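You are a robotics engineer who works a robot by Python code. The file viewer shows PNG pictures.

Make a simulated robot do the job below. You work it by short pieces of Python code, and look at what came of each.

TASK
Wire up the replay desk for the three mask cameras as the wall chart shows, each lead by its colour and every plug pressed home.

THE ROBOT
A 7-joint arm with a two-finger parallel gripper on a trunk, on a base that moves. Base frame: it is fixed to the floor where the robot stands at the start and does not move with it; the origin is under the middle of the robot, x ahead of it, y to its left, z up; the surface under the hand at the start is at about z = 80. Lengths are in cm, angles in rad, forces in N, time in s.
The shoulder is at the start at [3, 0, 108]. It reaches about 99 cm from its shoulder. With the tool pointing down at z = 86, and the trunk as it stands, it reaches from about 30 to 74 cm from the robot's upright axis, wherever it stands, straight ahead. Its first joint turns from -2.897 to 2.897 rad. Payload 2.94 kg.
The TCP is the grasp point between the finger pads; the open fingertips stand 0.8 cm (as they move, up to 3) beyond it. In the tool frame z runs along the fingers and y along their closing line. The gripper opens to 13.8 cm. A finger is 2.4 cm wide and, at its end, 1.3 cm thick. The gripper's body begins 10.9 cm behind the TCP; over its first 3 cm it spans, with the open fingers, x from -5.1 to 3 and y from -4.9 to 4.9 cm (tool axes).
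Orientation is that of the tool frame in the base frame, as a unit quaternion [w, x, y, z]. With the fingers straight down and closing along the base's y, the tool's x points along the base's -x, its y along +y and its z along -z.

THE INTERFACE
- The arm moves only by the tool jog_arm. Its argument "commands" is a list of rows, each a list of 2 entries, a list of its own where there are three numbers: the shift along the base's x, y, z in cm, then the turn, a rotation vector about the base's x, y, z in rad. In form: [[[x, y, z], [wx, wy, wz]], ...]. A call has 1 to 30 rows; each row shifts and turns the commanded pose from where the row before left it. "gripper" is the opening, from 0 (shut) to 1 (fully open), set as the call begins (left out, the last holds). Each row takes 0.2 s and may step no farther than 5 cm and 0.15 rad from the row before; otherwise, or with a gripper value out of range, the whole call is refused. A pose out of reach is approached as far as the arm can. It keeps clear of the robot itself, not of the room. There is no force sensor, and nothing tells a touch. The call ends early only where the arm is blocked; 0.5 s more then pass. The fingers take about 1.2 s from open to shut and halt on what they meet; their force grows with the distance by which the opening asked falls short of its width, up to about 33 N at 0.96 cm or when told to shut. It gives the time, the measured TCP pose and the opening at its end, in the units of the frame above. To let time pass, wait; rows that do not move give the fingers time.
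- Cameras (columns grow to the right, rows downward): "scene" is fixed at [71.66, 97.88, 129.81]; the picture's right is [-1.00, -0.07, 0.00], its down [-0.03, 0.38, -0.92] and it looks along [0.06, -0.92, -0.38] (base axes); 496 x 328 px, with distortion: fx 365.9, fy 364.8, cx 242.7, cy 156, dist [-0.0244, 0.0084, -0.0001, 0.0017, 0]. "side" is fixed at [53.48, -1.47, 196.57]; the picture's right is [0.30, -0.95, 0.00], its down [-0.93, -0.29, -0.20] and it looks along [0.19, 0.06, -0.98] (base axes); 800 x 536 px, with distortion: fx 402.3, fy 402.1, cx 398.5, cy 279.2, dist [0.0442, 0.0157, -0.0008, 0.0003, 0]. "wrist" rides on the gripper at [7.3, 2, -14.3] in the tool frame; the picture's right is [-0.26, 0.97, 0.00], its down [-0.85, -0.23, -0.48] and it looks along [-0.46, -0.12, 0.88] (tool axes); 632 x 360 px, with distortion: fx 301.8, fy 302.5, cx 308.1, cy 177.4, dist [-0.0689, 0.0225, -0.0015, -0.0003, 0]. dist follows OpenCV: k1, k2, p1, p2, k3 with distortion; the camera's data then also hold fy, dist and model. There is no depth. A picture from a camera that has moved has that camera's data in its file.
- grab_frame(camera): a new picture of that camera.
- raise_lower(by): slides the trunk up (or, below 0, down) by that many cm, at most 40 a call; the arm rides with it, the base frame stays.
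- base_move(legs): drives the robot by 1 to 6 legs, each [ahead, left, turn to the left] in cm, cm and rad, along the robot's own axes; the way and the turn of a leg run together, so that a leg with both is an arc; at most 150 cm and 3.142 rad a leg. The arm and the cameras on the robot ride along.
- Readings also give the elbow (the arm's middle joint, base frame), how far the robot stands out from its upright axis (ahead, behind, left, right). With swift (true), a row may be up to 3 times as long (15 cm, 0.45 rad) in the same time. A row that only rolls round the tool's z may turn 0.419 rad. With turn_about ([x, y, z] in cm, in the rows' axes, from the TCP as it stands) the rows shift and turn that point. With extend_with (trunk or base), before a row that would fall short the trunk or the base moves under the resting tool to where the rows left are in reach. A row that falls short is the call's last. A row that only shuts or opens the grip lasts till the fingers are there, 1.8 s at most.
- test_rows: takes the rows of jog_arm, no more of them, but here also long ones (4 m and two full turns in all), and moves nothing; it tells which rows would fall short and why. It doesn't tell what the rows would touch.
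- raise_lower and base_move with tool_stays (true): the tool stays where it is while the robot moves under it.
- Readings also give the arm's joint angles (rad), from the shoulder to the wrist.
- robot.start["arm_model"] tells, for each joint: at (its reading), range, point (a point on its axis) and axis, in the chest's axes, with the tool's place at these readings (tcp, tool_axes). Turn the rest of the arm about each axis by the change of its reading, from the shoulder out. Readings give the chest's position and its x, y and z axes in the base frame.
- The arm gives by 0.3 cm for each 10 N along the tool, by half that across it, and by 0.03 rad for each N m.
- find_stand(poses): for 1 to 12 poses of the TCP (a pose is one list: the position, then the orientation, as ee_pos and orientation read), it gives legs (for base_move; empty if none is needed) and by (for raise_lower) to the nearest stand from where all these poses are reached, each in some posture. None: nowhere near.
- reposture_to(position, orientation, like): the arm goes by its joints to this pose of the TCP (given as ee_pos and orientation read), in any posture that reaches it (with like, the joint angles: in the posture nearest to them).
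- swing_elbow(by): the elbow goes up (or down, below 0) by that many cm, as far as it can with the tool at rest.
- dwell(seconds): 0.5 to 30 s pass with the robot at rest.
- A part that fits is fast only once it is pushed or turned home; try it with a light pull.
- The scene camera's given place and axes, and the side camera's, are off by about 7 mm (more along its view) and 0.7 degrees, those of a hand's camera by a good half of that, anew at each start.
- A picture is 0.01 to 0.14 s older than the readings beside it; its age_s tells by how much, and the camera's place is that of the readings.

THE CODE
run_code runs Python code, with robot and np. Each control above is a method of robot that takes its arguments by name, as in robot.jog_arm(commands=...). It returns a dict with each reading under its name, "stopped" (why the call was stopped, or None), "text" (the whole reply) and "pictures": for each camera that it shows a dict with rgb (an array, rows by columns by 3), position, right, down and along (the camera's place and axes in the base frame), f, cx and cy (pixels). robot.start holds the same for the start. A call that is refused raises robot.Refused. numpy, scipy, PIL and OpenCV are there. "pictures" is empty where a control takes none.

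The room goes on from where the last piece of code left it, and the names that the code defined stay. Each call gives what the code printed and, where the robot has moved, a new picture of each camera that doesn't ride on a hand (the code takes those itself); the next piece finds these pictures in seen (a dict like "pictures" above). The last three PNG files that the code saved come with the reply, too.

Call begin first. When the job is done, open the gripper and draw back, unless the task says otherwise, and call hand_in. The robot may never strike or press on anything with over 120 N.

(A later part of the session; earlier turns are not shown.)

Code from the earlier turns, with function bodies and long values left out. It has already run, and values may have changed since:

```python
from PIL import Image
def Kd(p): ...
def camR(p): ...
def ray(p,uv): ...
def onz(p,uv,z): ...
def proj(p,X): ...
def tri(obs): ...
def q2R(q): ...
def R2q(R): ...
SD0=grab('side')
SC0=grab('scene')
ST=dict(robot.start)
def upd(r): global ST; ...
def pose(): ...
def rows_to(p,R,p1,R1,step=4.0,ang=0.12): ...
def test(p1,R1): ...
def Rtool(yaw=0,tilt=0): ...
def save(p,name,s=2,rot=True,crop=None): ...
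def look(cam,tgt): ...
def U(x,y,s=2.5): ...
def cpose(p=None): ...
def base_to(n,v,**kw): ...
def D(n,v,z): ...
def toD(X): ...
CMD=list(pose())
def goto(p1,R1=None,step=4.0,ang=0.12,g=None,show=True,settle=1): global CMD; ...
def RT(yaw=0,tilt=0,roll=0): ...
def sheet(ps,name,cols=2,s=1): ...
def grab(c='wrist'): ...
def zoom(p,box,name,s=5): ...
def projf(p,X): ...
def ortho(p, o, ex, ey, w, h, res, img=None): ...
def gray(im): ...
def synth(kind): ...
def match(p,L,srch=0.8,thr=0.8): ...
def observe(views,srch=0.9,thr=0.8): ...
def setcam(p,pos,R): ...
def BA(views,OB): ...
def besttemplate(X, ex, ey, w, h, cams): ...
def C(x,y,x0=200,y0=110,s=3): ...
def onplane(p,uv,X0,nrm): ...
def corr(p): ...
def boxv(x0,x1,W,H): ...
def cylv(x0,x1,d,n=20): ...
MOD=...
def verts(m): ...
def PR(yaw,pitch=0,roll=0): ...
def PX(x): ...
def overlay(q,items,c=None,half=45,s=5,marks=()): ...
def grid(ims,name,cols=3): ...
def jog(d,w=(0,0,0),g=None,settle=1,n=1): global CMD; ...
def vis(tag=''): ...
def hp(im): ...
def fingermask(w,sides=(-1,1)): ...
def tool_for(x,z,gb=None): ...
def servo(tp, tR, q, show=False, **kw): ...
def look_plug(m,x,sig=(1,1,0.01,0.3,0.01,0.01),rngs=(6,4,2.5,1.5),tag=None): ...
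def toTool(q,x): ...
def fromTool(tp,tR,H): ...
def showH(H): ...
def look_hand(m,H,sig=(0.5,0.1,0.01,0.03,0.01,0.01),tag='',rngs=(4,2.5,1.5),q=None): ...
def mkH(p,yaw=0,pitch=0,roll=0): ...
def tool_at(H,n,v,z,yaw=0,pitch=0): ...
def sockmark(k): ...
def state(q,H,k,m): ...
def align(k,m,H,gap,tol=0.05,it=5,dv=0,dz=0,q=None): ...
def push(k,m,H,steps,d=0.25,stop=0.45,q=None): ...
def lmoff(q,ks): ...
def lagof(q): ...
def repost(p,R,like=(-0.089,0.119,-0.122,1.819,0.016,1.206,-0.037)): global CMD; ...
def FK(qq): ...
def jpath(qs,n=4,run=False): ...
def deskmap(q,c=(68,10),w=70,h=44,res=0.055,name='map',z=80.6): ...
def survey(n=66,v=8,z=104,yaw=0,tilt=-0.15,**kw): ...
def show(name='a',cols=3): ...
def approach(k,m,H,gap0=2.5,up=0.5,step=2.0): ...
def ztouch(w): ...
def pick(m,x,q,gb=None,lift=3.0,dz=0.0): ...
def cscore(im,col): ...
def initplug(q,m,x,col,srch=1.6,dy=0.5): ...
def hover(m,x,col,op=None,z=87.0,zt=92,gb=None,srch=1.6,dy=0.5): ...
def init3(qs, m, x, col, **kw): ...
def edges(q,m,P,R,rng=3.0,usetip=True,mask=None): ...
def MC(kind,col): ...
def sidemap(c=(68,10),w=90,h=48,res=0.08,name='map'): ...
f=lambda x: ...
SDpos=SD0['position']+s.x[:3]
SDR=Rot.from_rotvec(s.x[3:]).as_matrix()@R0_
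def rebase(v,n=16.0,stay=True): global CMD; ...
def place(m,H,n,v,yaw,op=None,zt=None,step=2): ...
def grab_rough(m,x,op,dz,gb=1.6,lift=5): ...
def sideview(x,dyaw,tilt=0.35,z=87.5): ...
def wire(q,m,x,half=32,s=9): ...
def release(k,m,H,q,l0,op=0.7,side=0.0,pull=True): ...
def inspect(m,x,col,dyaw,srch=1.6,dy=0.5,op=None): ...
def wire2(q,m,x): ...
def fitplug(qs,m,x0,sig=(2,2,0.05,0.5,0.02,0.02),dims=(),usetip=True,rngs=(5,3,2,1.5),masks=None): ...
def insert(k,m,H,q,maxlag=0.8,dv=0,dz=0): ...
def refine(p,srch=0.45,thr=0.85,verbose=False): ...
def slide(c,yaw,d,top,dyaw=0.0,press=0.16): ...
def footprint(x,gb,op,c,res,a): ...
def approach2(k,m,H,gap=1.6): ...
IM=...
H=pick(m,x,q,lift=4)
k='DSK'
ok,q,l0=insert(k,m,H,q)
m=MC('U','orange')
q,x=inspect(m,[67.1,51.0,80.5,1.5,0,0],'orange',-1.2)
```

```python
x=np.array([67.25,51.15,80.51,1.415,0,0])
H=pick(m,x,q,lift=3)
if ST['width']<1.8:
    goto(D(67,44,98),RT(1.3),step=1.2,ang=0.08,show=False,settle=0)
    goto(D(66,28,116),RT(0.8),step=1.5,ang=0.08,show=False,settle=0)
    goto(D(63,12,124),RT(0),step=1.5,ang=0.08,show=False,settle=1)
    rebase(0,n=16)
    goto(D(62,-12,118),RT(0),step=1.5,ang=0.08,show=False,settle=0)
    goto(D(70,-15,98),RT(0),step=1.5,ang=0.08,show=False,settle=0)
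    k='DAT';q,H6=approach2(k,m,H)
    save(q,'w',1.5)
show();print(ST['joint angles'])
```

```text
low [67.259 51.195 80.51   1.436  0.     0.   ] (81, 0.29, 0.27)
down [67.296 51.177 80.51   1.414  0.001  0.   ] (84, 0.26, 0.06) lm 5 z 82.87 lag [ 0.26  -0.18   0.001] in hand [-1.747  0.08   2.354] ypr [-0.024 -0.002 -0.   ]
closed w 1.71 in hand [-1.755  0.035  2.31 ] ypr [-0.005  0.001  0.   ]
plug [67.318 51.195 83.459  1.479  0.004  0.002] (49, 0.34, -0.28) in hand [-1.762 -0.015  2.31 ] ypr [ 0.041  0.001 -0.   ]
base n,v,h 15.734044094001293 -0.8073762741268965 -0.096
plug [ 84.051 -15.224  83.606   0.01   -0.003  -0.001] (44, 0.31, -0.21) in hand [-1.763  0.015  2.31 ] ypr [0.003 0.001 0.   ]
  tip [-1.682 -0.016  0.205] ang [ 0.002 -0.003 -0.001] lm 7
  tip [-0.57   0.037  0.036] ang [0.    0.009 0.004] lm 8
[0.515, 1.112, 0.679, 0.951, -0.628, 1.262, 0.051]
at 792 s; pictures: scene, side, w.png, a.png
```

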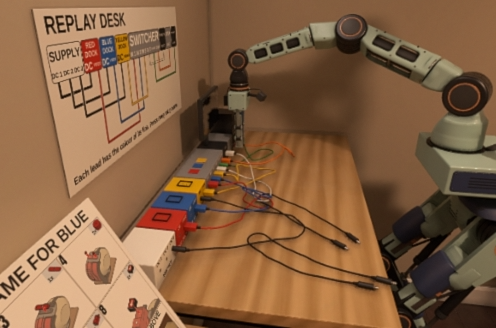

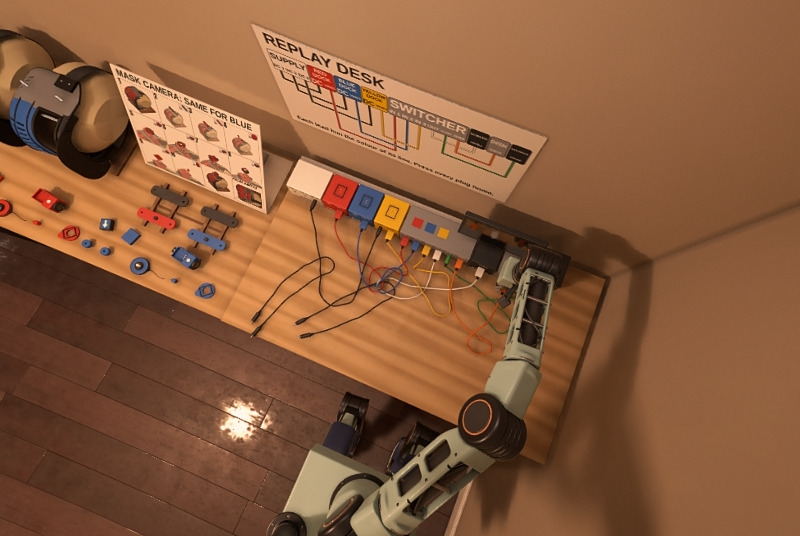

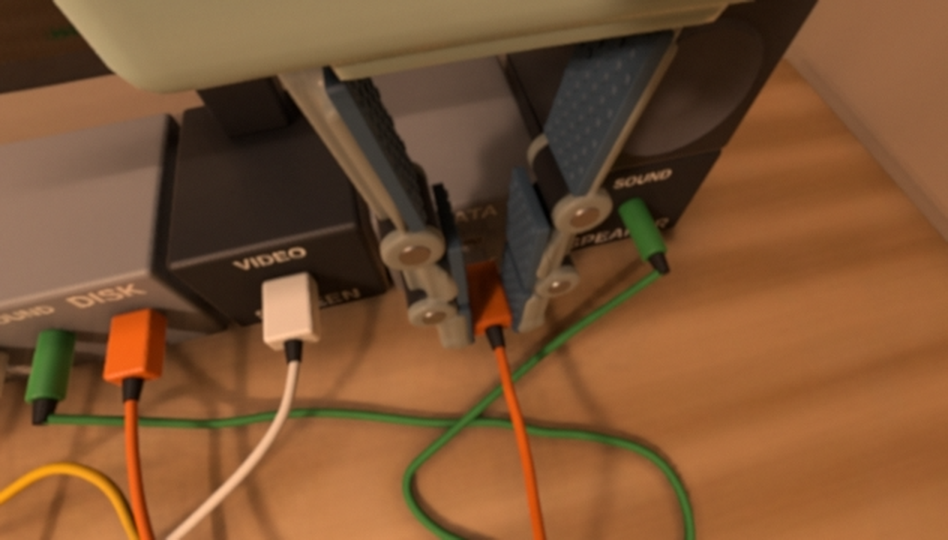

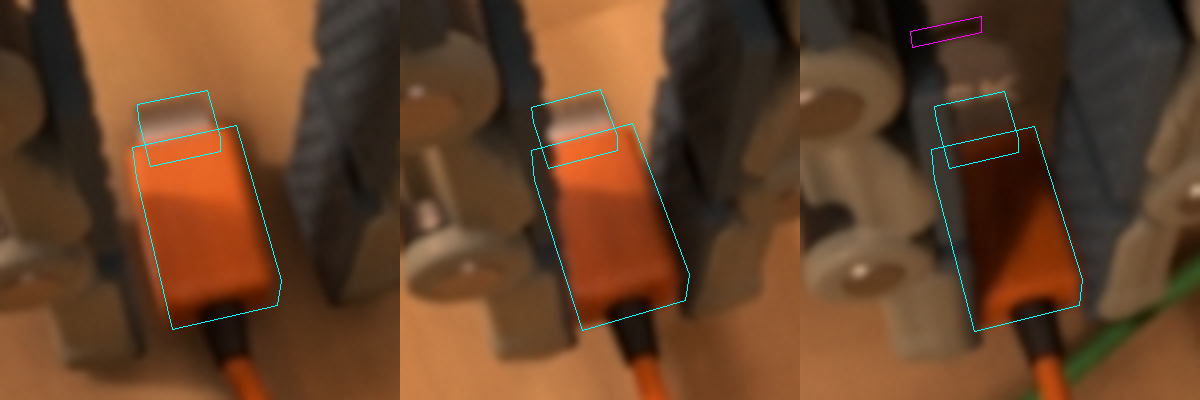

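```python
ok,q,l0=insert(k,m,H,q)
if ok:
    xs=release(k,m,H,q,l0,op=0.7)
    jog((-4,0,8),n=3)
    print(toD(ST['elbow']))
    upd(robot.swing_elbow(by=15));print(ST['joint angles'],toD(ST['elbow']),toD(ST['ee_pos']),toD(CMD[0]))
show()
```

```text
(-0.22 0.05 0.02|-0.10) (-0.01 0.11 -0.02|-0.16) (-0.06 0.04 0.03|-0.11) (0.02 -0.04 -0.07|-0.05) (0.16 -0.02 -0.07|-0.04) (0.27 -0.00 -0.08|0.09) (0.38 0.01 -0.09|0.22) (0.49 0.01 -0.09|0.36) (0.82 -0.00 -0.09|0.28) (0.93 -0.01 -0.10|0.32) (0.92 -0.01 -0.09|0.46) lm 8 ok True
pull: depth 0.926 -> 0.93 lag -0.18
seated DAT [ 0.062  0.039  0.     0.004  0.    -0.   ] (36, 0.27, 0.75)
[ 45.001 -15.319 128.51 ]
[0.48, 0.829, 0.475, 1.061, -0.351, 1.332, -0.058] [ 45.687 -12.378 130.01 ] [ 79.943 -15.477  97.29 ] [ 80.025 -15.324  97.1  ]
at 805 s; pictures: scene, side, a.png
```

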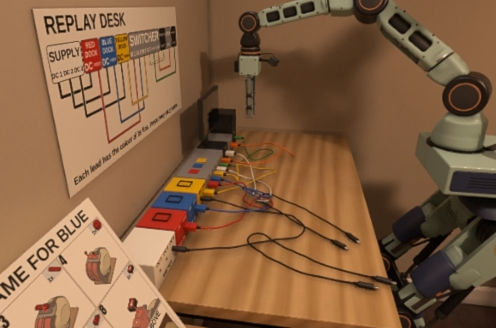

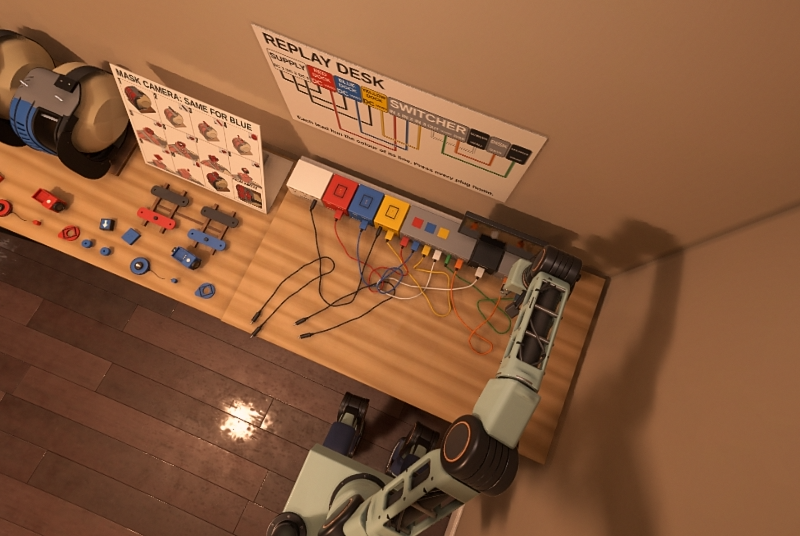

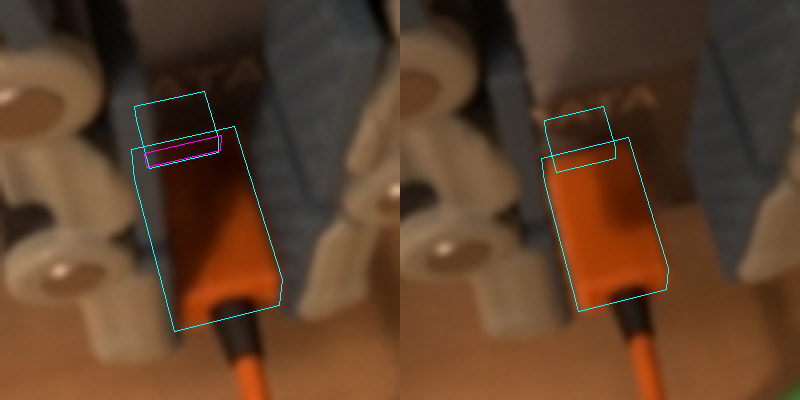

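```python
goto(D(66,-2,106),RT(),show=False)
rebase(36,n=11,stay=False)
try: repost(D(56,40,104),RT(),like=(0,0.15,0,1.85,0,1.15,0))
except robot.Refused as e: print(e)
m=MOD['D']
def hoverk(x,op=2.2):
    global m
    x=np.array(x,float);t,R=tool_for(x,87)
    if CMD[0][2]<91.5: goto(np.r_[CMD[0][:2],92],show=False,settle=0)
    print(test(t,R))
    goto(np.r_[t[:2],max(92,CMD[0][2]-6)],R,g=5.5/13.8,show=False,settle=0);goto(np.r_[t[:2],89],R,show=False,settle=2)
    q0=vis(None);sg=(1,1,0.003,0.3,0.002,0.002)
    x,_,info=fitplug([q0],m,x,sig=sg,rngs=(7,5,3,2,1.5),masks=[fingermask(ST['width'])]);print('high',x,info)
    IM.append(overlay(q0,[(m,x)],half=50,s=4))
    t,R=tool_for(x,86);servo(t,R,q0,g=op/13.8,settle=2)
    q=vis(None);x,_,info=fitplug([q],m,x,sig=sg,rngs=(4,2.5,1.5),masks=[fingermask(ST['width'])]);print('hover',x,info,ST['joint angles'])
    IM.append(overlay(q,[(m,x)],half=50,s=4))
    return q,x
q,x=hoverk([43.55,45.15,80.59,2.83,0,0])
show()
```

```text
base n,v,h 11.028495488621914 35.57701065656649 -0.093
[-0.068, 0.148, 0.035, 1.857, -0.007, 1.134, 0.108] [0.005 0.071 0.14 ]
every row is in reach
high [43.664 45.262 80.59   2.868  0.    -0.   ] (55, 0.11, 0.0)
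hover [43.747 45.165 80.59   2.88   0.     0.   ] (65, 0.18, -0.0) [-0.321, 0.243, -0.051, 2.377, 0.019, 0.524, -2.606]
at 820 s; pictures: scene, side, a.png
```

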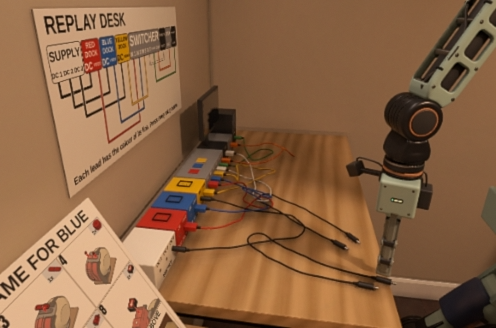

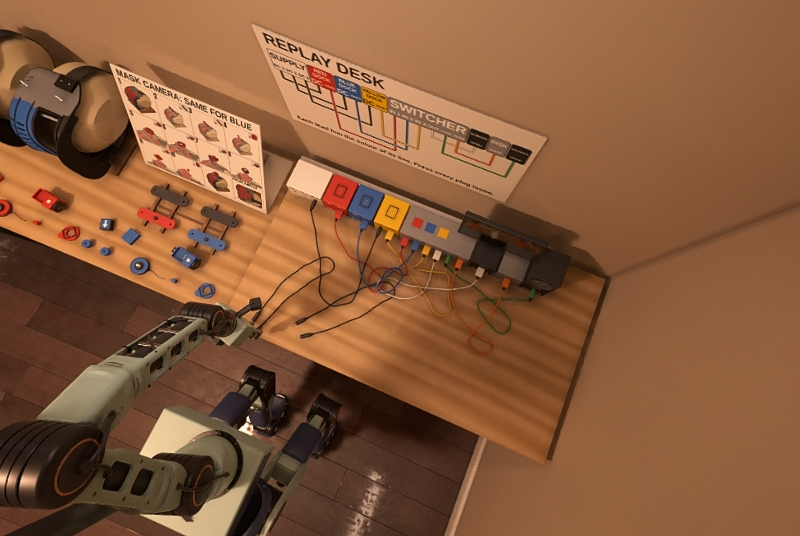

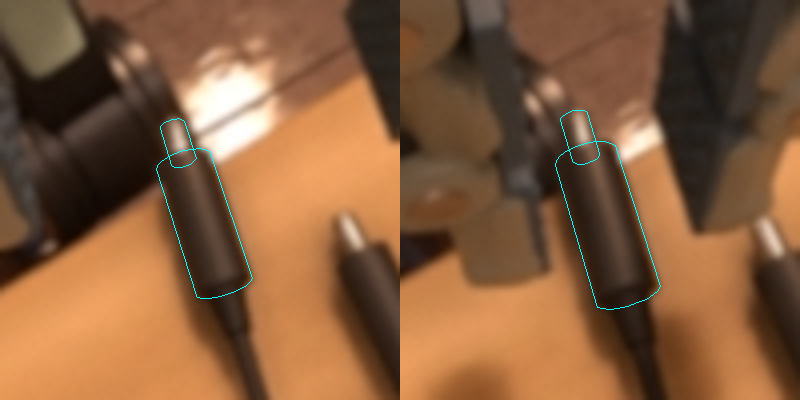

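```python
jog((0,0,0),g=1.8/13.8,settle=2)
H=pick(m,x,q,gb=1.65,lift=5,dz=-0.08)
goto(D(56,42,95),RT(1.8),step=1.5,ang=0.1,show=False,settle=0)
goto(D(66,41,98),RT(0.3),step=1.5,ang=0.1,show=False,settle=1)
rebase(40,n=16)
goto(D(78,41,92),RT(0),step=1.5,ang=0.1,show=False,settle=0)
k='rDC';q,H6=approach2(k,m,H)
show();save(q,'w',1.5)
```

```text
low [43.619 45.263 80.59   2.875  0.     0.   ] (40, 0.11, -0.0)
down [43.763 45.273 80.59   2.882  0.     0.   ] (49, 0.23, -0.0) lm 0 z 82.83 lag [ 0.259 -0.019 -0.015] in hand [-1.624 -0.007  2.227] ypr [ 0.008 -0.008  0.001]
closed w 1.21 in hand [-1.515  0.035  2.028] ypr [-0.005  0.     0.   ]
plug [43.845 45.178 85.751  2.914  0.007 -0.001] (27, 0.21, -0.0) in hand [-1.507  0.05   2.028] ypr [ 0.036  0.    -0.   ]
base n,v,h 16.067090023126212 40.241339666924084 -0.095
plug [84.306 40.706 83.804  0.022 -0.003 -0.002] (30, 0.19, -0.0) in hand [-1.516  0.055  2.028] ypr [0.018 0.    0.   ]
  tip [-1.504 -0.028  0.403] ang [-0.001 -0.003 -0.002] lm 17
  tip [-0.453 -0.14  -0.148] ang [-0.001  0.01  -0.004] lm 15
  tip [-0.523  0.072  0.052] ang [-0.001  0.007 -0.003] lm 15
  tip [-0.413  0.073 -0.077] ang [-0.001  0.007 -0.003] lm 15
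at 841 s; pictures: scene, side, a.png, w.png
```

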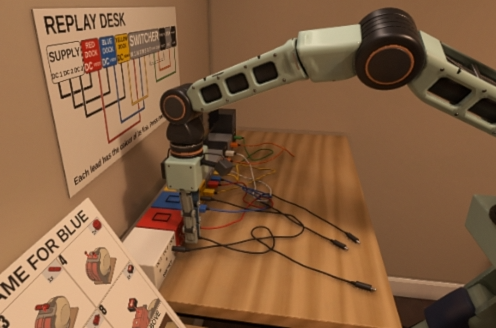

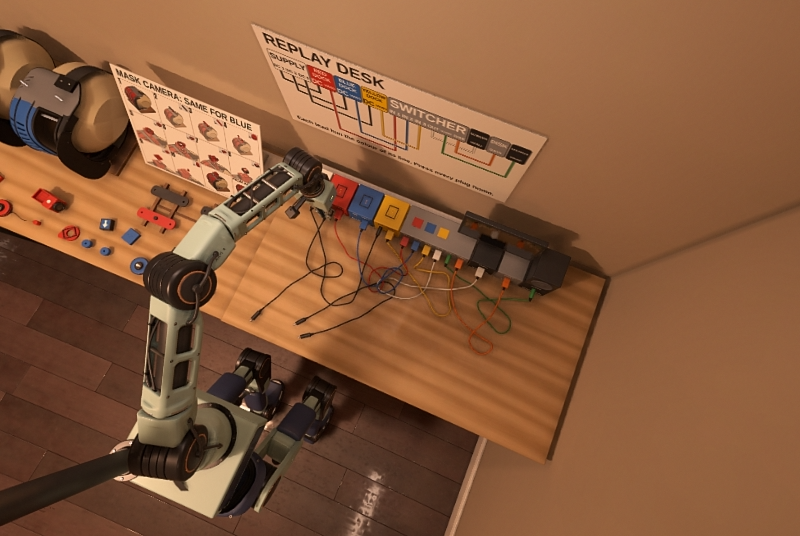

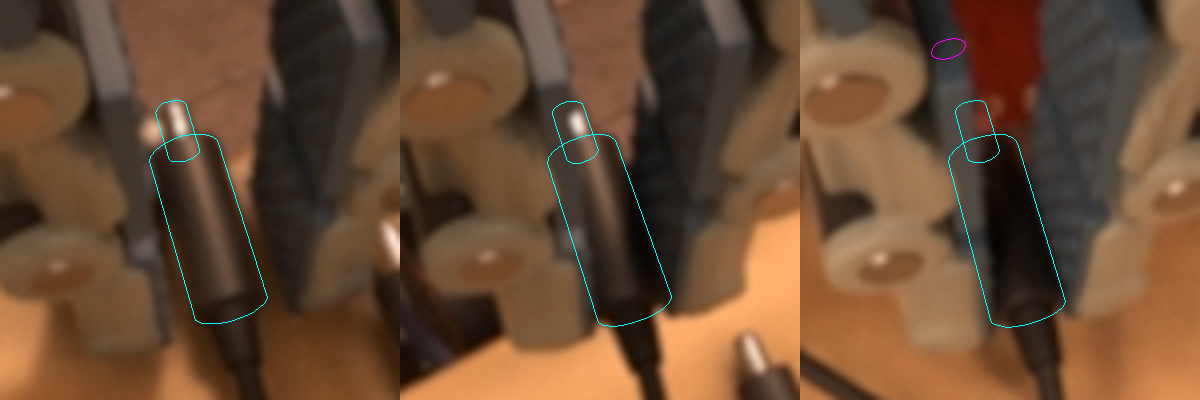

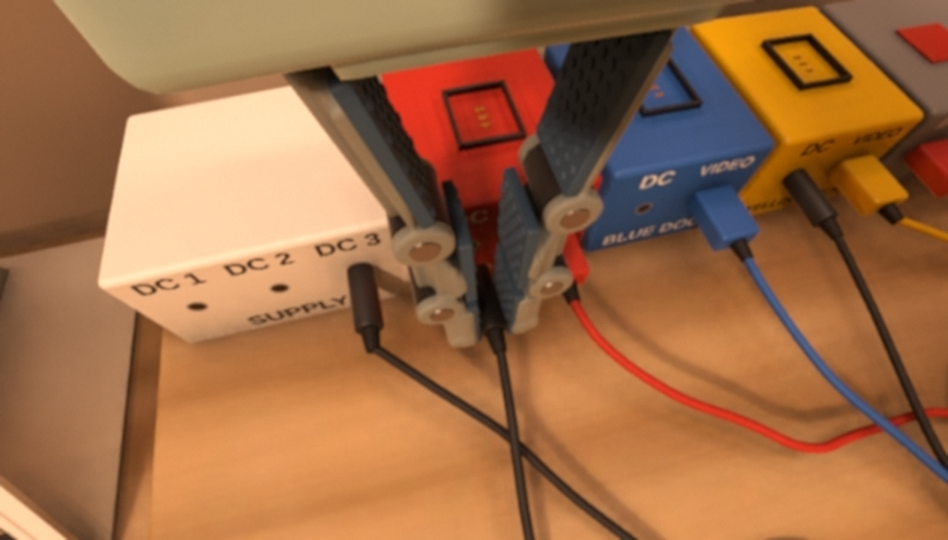

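```python
H=mkH([-1.55,0.035,2.1],-0.005,0,0)
q=vis(None)
ok,q,l0=insert(k,m,H,q)
if ok:
    xs=release(k,m,H,q,l0,op=0.6,side=0.05)
    show('b')
    jog((-4,0,7),n=3)
    goto(D(62,42,100),RT(),show=False)
    rebase(38,n=12)
    qs=survey(56,40,100,c=(64,38),w=44,h=42,res=0.05,tilt=-0.05)
else: show()
```

```text
(-0.14 0.05 -0.08|0.02) (0.03 0.03 0.01|-0.00) (0.10 0.03 0.01|0.07) (0.15 0.03 0.01|0.27) (0.33 0.03 0.00|0.34) (0.44 0.03 0.01|0.47) (0.77 0.03 0.01|0.39) (0.85 0.03 0.01|0.46) (0.85 0.03 0.01|0.60) lm 13 ok True
pull: depth 0.845 -> 0.841 lag -0.18
seated rDC [ 0.047  0.053  0.     0.013 -0.     0.   ] (31, 0.17, -0.0)
base n,v,h 12.5585972389399 38.10852969336512 -0.089
at 855 s; pictures: scene, side, b.png, map.png
```

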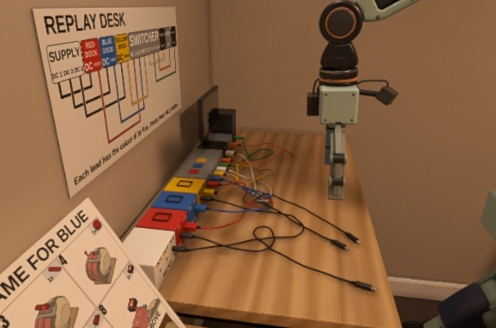

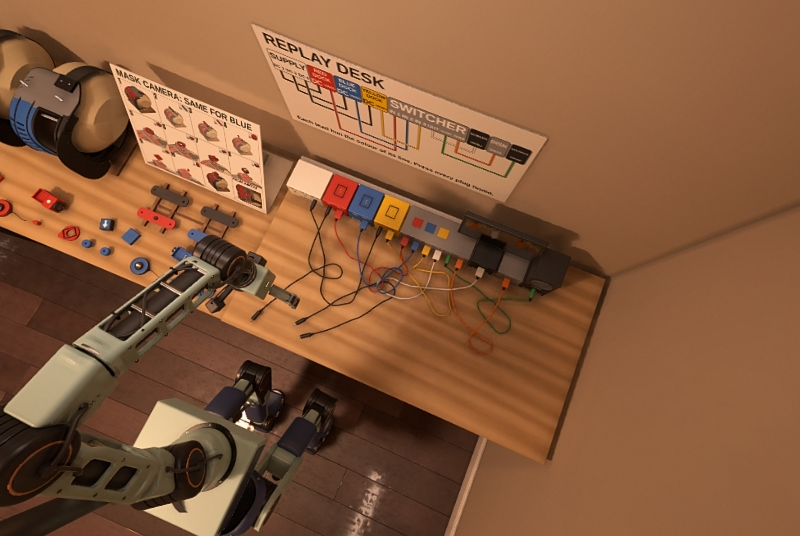

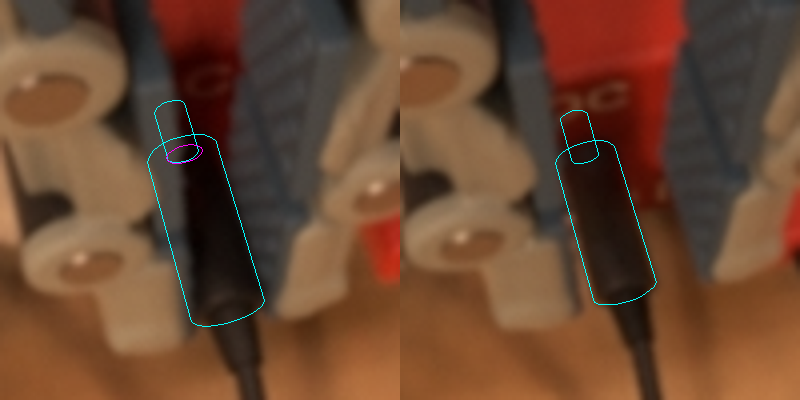

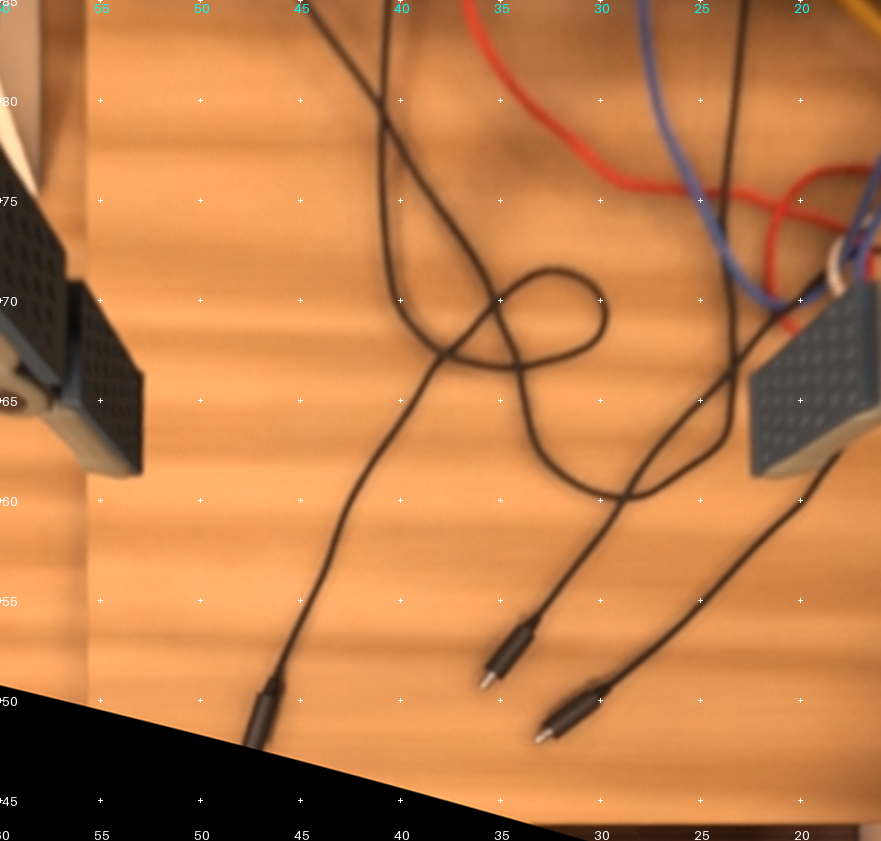

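```python
SDc=setcam(SD0,SDpos,SDR)
X,res=tri([(SC0,(88,198)),(SDc,(260,124))]);print('sign top right',toD(X),res,'bottom right',toD(onz(SDc,(267,213),80)))
try: repost(D(56,40,104),RT(),like=(0,0.15,0,1.85,0,1.15,0))
except robot.Refused as e: print(e)
q,x=hoverk([47.7,47.3,80.59,2.82,0,0])
H=pick(m,x,q,gb=1.8,lift=5,dz=-0.08)
goto(D(56,47,95),RT(1.8),step=1.5,ang=0.1,show=False,settle=0)
goto(D(66,47,98),RT(0.0),step=1.5,ang=0.1,show=False,settle=1)
rebase(40,n=16)
print(ST['joint angles'],toD(ST['elbow']))
show()
```

```text
sign top right [ 93.615  59.839 102.499] [array([-2.8, -1.1]), array([0.1, 1.8])] bottom right [78.094 58.383 80.   ]
[-0.07, 0.115, -0.026, 1.897, 0.003, 1.126, 0.045] [ 0.019  0.032 -0.07 ]
every row is in reach
high [47.737 47.43  80.59   2.839  0.    -0.   ] (61, 0.15, 0.0)
hover [47.752 47.343 80.59   2.844  0.    -0.   ] (59, 0.1, -0.0) [-0.084, 0.304, 0.182, 2.278, -0.105, 0.567, -2.485]
low [47.793 47.361 80.59   2.841  0.     0.   ] (59, 0.28, -0.01)
down [47.655 47.306 80.589  2.846 -0.     0.   ] (60, 0.27, -0.0) lm 0 z 82.88 lag [ 0.392  0.07  -0.252] in hand [-1.918  0.01   2.285] ypr [ 0.001 -0.003 -0.   ]
closed w 1.17 in hand [-1.884  0.035  2.201] ypr [-0.005 -0.    -0.   ]
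plug [47.728 47.466 85.295  2.859  0.005 -0.001] (16, 0.16, -0.0) in hand [-1.901  0.018  2.201] ypr [ 0.013 -0.    -0.   ]
base n,v,h 15.805445294762926 39.7333612853765 -0.091
[-0.361, 0.368, -0.262, 1.749, 0.11, 1.04, 0.065] [ 34.357  44.819 140.12 ]
at 878 s; pictures: scene, side, a.png
```

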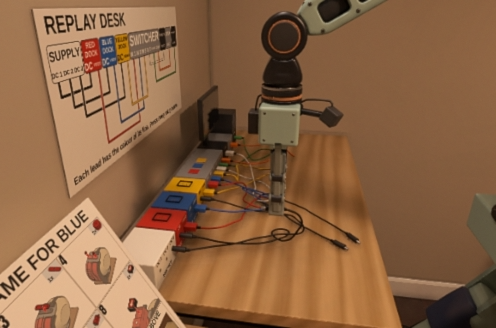

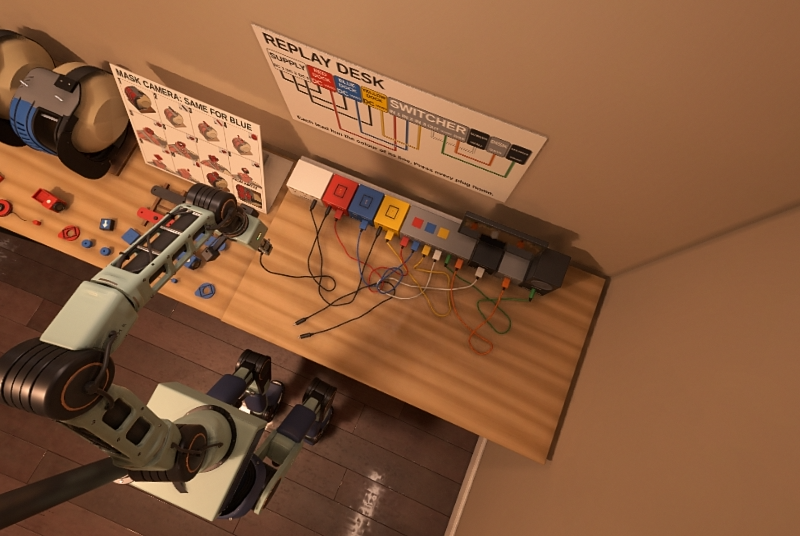

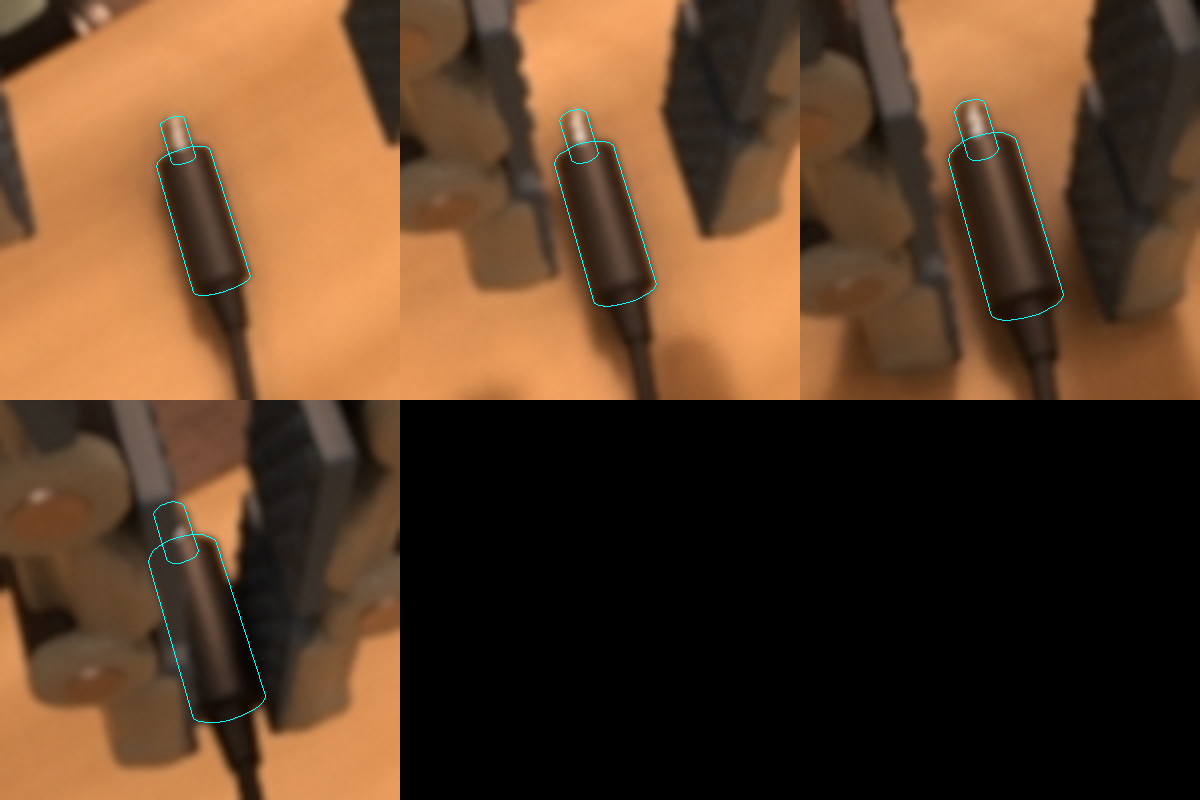

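```python
H=mkH([-1.87,0.035,2.14],-0.005,0,0)
goto(D(74,51.5,91),RT(0),step=1.5,ang=0.1,show=False,settle=1)
k='DC1';q,H6=approach2(k,m,H,gap=2.0)
ok,q,l0=insert(k,m,H,q)
if ok:
    xs=release(k,m,H,q,l0,op=0.6,side=0.0)
    jog((-5,-2,4),n=3)
show()
```

```text
plug [83.719 52.253 83.709  0.033 -0.001  0.001] (28, 0.23, -0.0) in hand [-1.85   0.056  2.14 ] ypr [0.025 0.    0.   ]
  tip [-2.062 -0.079  0.306] ang [ 0.003 -0.001  0.001] lm 8
  tip [-0.58  -0.059 -0.075] ang [ 0.002 -0.002  0.001] lm 7
  tip [-0.419  0.001 -0.004] ang [ 0.002 -0.001  0.001] lm 7
(-0.24 -0.09 -0.01|0.08) (-0.06 0.07 -0.02|0.04) (0.08 0.01 -0.01|0.04) (0.22 0.01 -0.01|0.15) (0.34 0.01 -0.02|0.27) (0.45 0.01 -0.02|0.41) (0.73 0.04 0.02|0.38) (0.91 0.03 -0.00|0.34) (0.92 0.02 -0.01|0.49) lm 8 ok True
pull: depth 0.898 -> 0.907 lag -0.19
seated DC1 [ 0.056  0.052  0.     0.019 -0.     0.   ] (27, 0.15, 0.0)
at 896 s; pictures: scene, side, a.png
```

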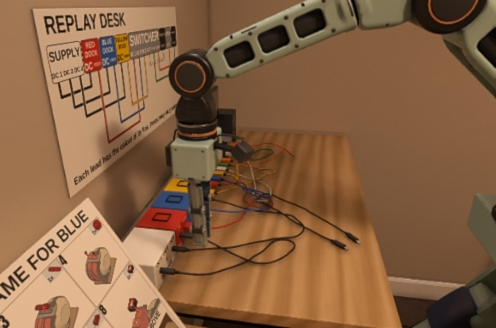

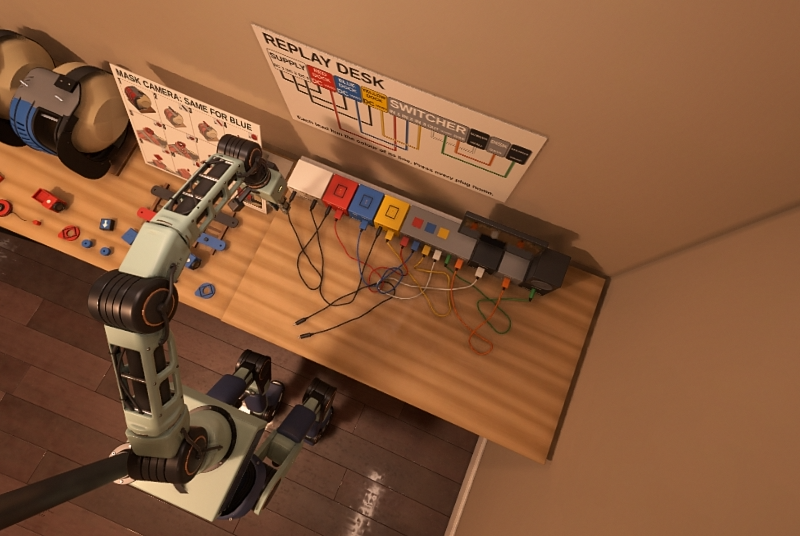

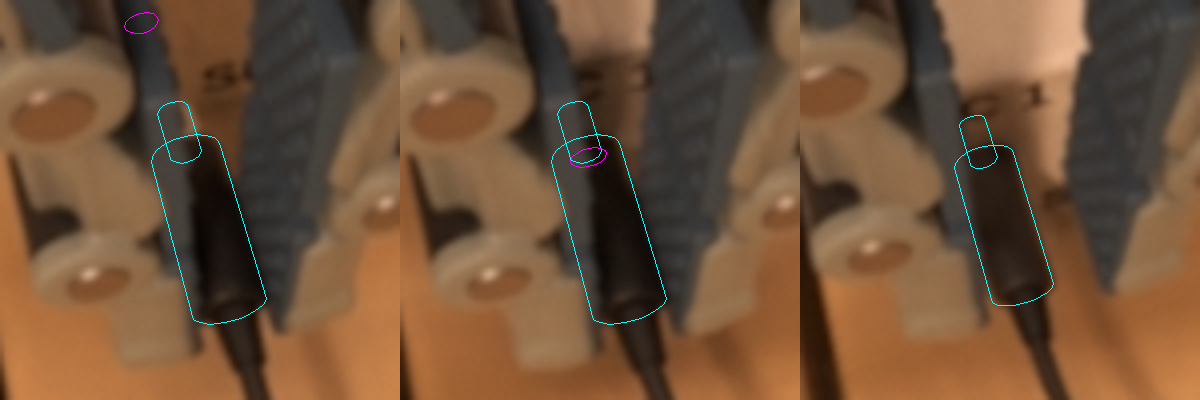

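```python
goto(D(68,34,102),RT(),show=False)
rebase(28,n=14)
goto(D(72,17,93),RT(0,0),g=1,show=False,settle=2);qa=vis(None)
a=deskmap(qa,c=(71,18),w=18,h=18,res=0.026,name=None,z=81)
goto(D(71,17,93),RT(0.0,0.55),show=False,settle=2);qb=vis(None)
goto(D(71,17,94),RT(-1.2,0.3),show=False,settle=2);qc=vis(None)
def crop(q,X,half=75,s=4.6):
    c=projf(q,X);im=Image.fromarray(q['rgb']).crop((int(c[0])-half,int(c[1])-half,int(c[0])+half,int(c[1])+half)).resize((int(2*half*s),int(2*half*s)),Image.BICUBIC).rotate(180);return np.array(im)
goto(D(71,17,94),RT(0.9,0.3),show=False,settle=2);qd=vis(None)
grid([a]+[crop(q_,D(70.5,17,81)) for q_ in (qb,qc,qd)],'a',2);print(ST['joint angles'])
```

```text
base n,v,h 13.835234322215529 28.47716438217452 -0.096
[0.269, 0.531, -0.106, 1.648, 0.429, 0.913, -1.513]
at 911 s; pictures: scene, side, a.png
```

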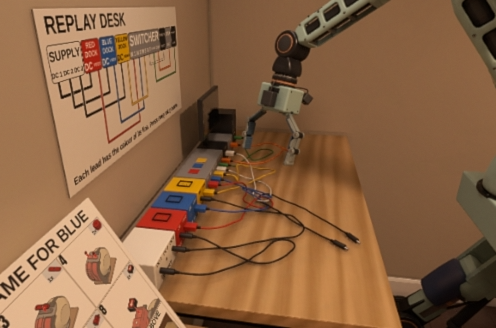

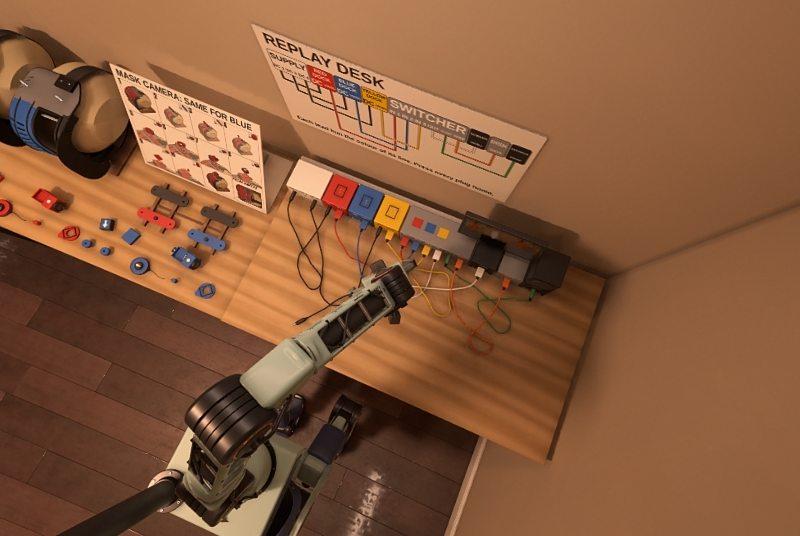

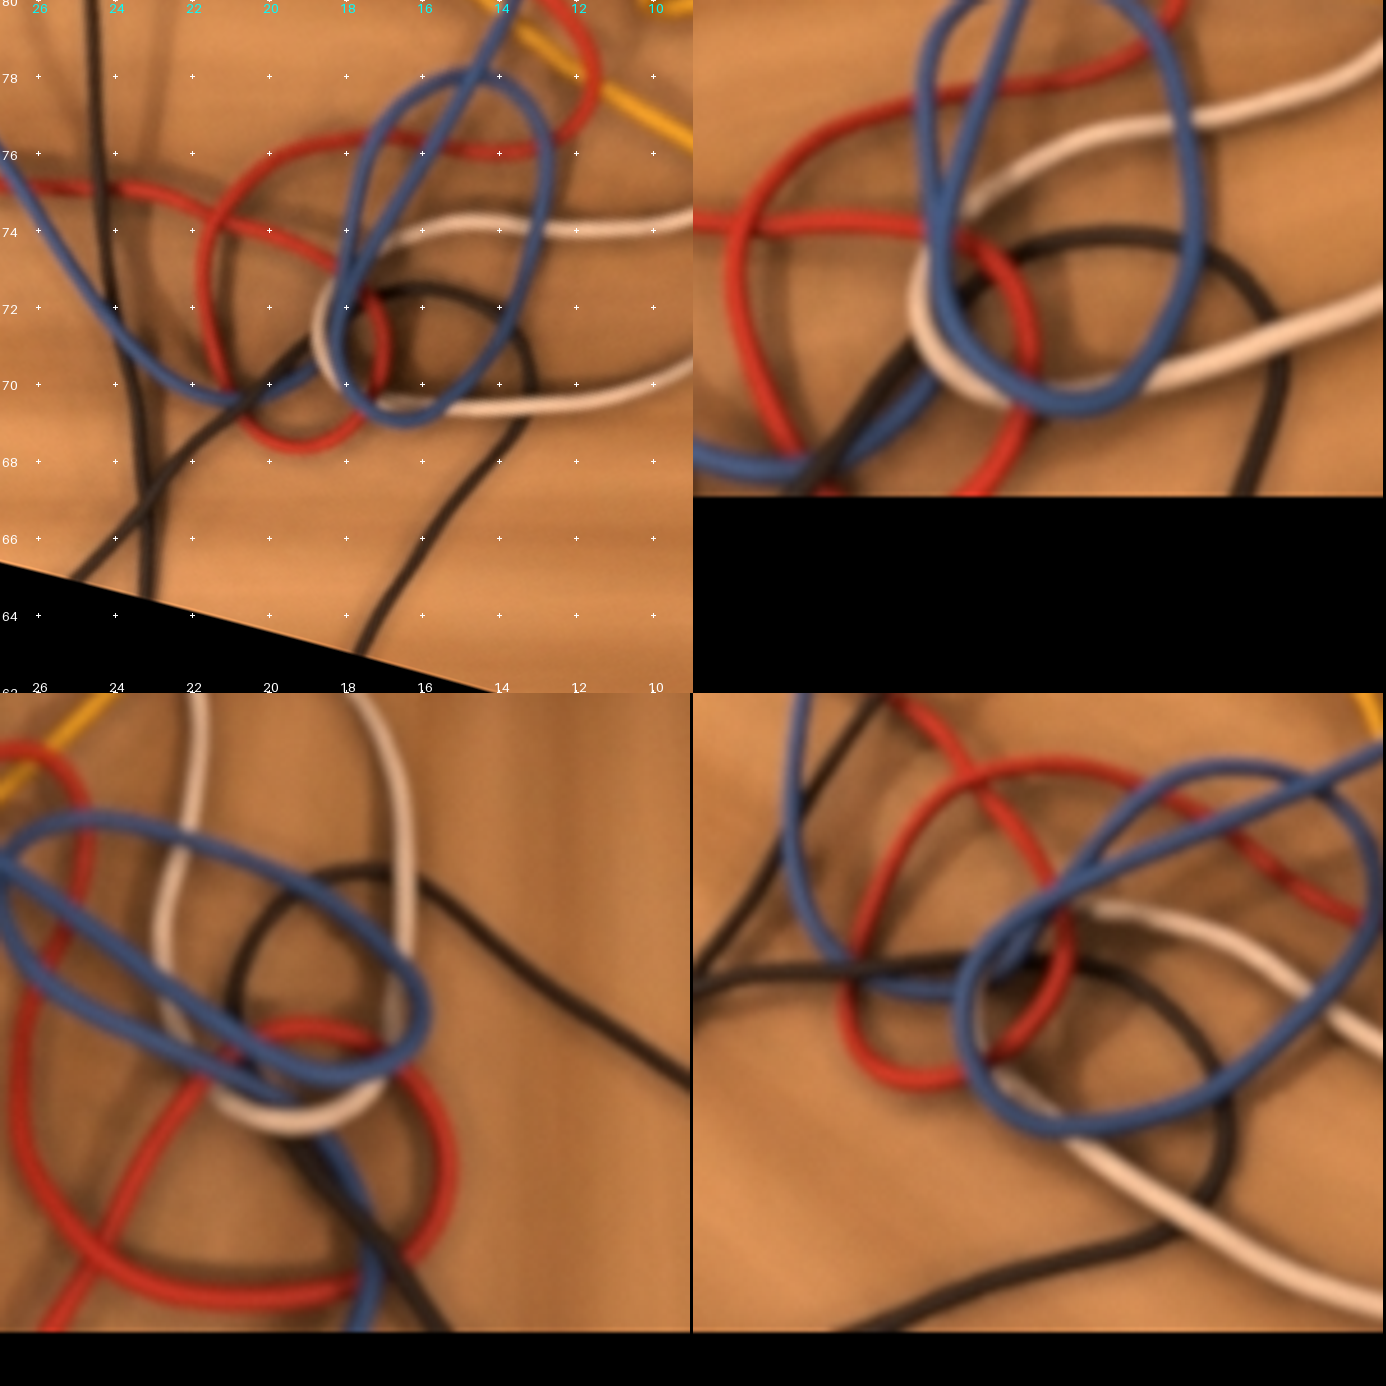

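```python
goto(D(62,28,102),RT(0.9),show=False)
q,x=hoverk([51.3,35.4,80.59,2.49,0,0])
H=pick(m,x,q,gb=1.8,lift=5,dz=-0.08)
goto(D(60,36,93),RT(1.6),step=1.2,ang=0.1,show=False,settle=0)
goto(D(70,38,93),RT(0.8),step=1.2,ang=0.1,show=False,settle=1)
rebase(40,n=16)
goto(D(78,47,91),RT(0.4),step=0.8,ang=0.1,show=False,settle=1)
show()
sidemap(c=(68,22),w=70,h=44,res=0.08)
```

```text
every row is in reach
high [51.426 35.376 80.59   2.479  0.     0.   ] (59, 0.11, -0.0)
hover [51.419 35.296 80.59   2.487  0.     0.   ] (47, 0.16, -0.0) [-0.131, 0.333, 0.037, 2.244, -0.023, 0.567, -2.29]
low [51.412 35.44  80.59   2.477  0.     0.   ] (58, 0.16, -0.0)
down [51.38  35.373 80.59   2.48   0.     0.   ] (50, 0.13, -0.0) lm 0 z 82.84 lag [0.289 0.024 0.069] in hand [-2.011  0.069  2.243] ypr [-0.006 -0.003  0.003]
closed w 1.21 in hand [-1.971  0.035  2.184] ypr [-0.005  0.    -0.   ]
plug [51.556 35.445 85.734  2.344  0.003 -0.003] (21, 0.36, 0.0) in hand [-1.958  0.004  2.184] ypr [-0.141  0.     0.   ]
base n,v,h 16.146376128001464 39.53570965510932 -0.099
at 934 s; pictures: scene, side, a.png, map.png
```

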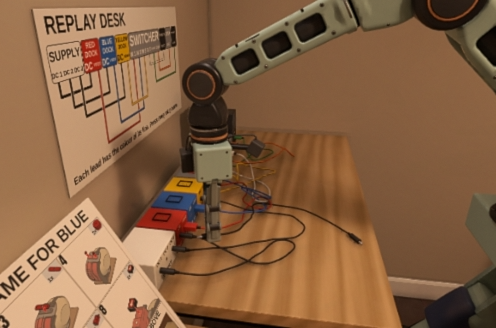

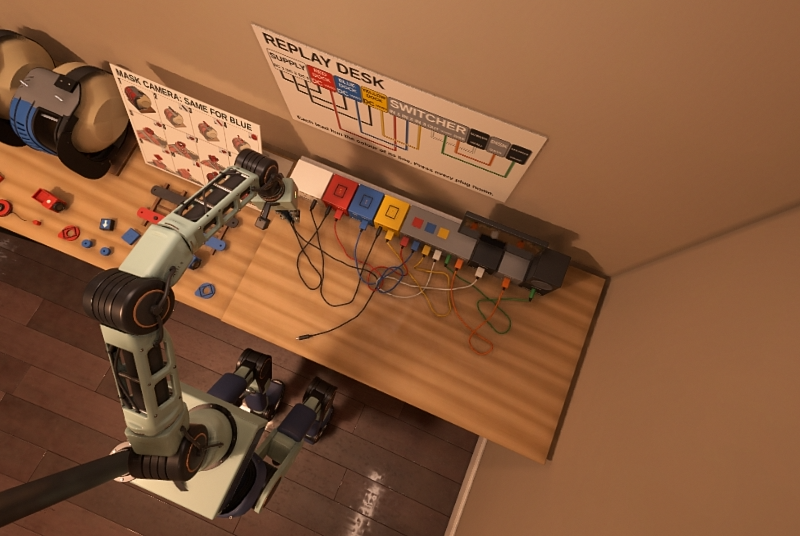

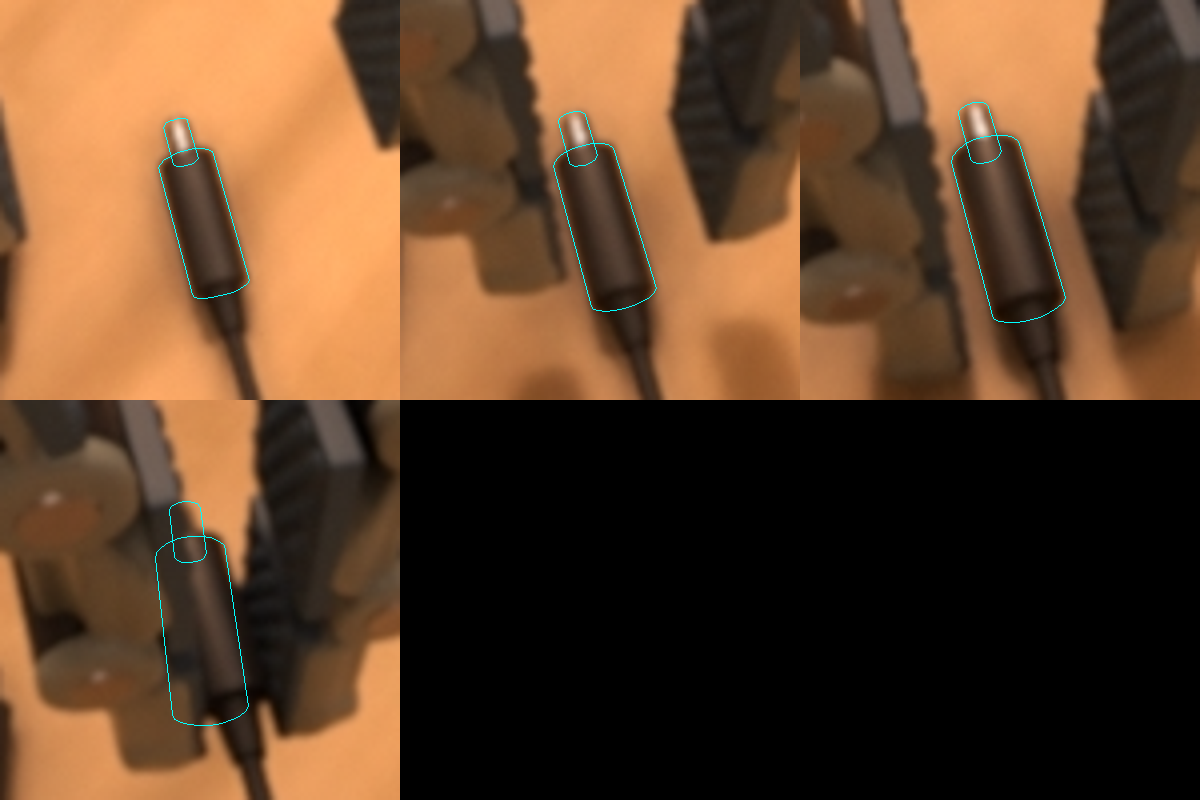

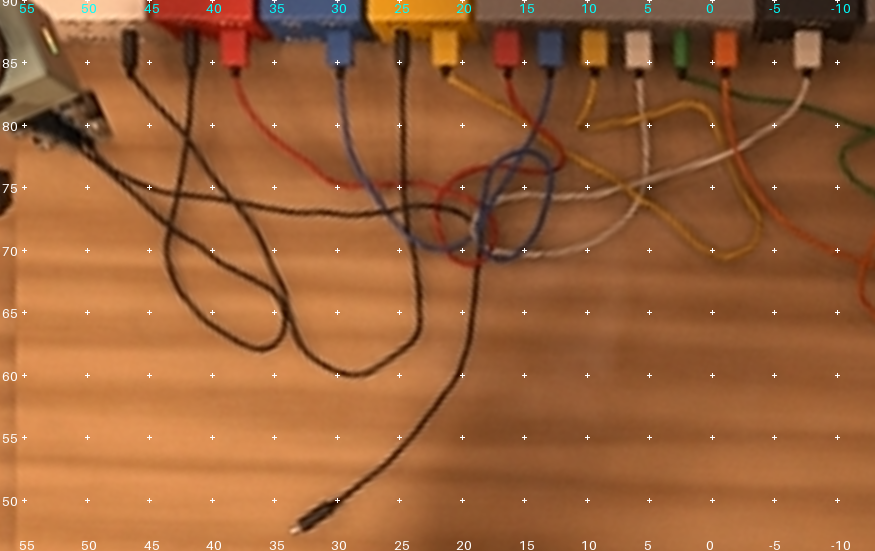

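```python
H=mkH([-1.95,0.035,2.14],-0.005,0,0)
k='DC2';q,H6=approach2(k,m,H,gap=1.3)
save(q,'w',1.5)
ok,q,l0=insert(k,m,H,q)
if ok:
    xs=release(k,m,H,q,l0,op=0.6,side=0.0)
    jog((-5,-2,4),n=3)
show()
```

```text
plug [84.798 49.02  83.79   0.038 -0.001  0.002] (28, 0.3, -0.0) in hand [-2.022  0.084  2.14 ] ypr [0.033 0.    0.   ]
  tip [-1.075  0.056  0.387] ang [-0.    -0.001  0.002] lm 9
  tip [-0.502 -0.015 -0.184] ang [-0.001  0.002  0.001] lm 9
  tip [-0.425  0.095 -0.04 ] ang [-0.001 -0.002 -0.008] lm 9
  tip [-0.602 -0.059  0.115] ang [-0.001 -0.002 -0.006] lm 9
(-0.33 -0.06 -0.00|-0.03) (-0.17 0.14 0.05|-0.04) (-0.15 0.02 0.05|-0.05) (-0.07 0.01 0.04|0.02) (0.01 0.03 0.07|0.08) (0.10 0.01 0.02|0.14) (0.23 0.03 0.07|0.26) (0.34 0.02 0.05|0.40) (0.67 0.05 0.08|0.31) (0.81 0.03 0.05|0.33) (0.80 0.03 0.06|0.48) lm 8 ok True
pull: depth 0.795 -> 0.818 lag -0.21
seated DC2 [ 0.019  0.066  0.     0.025 -0.     0.   ] (26, 0.18, 0.0)
at 950 s; pictures: scene, side, w.png, a.png
```

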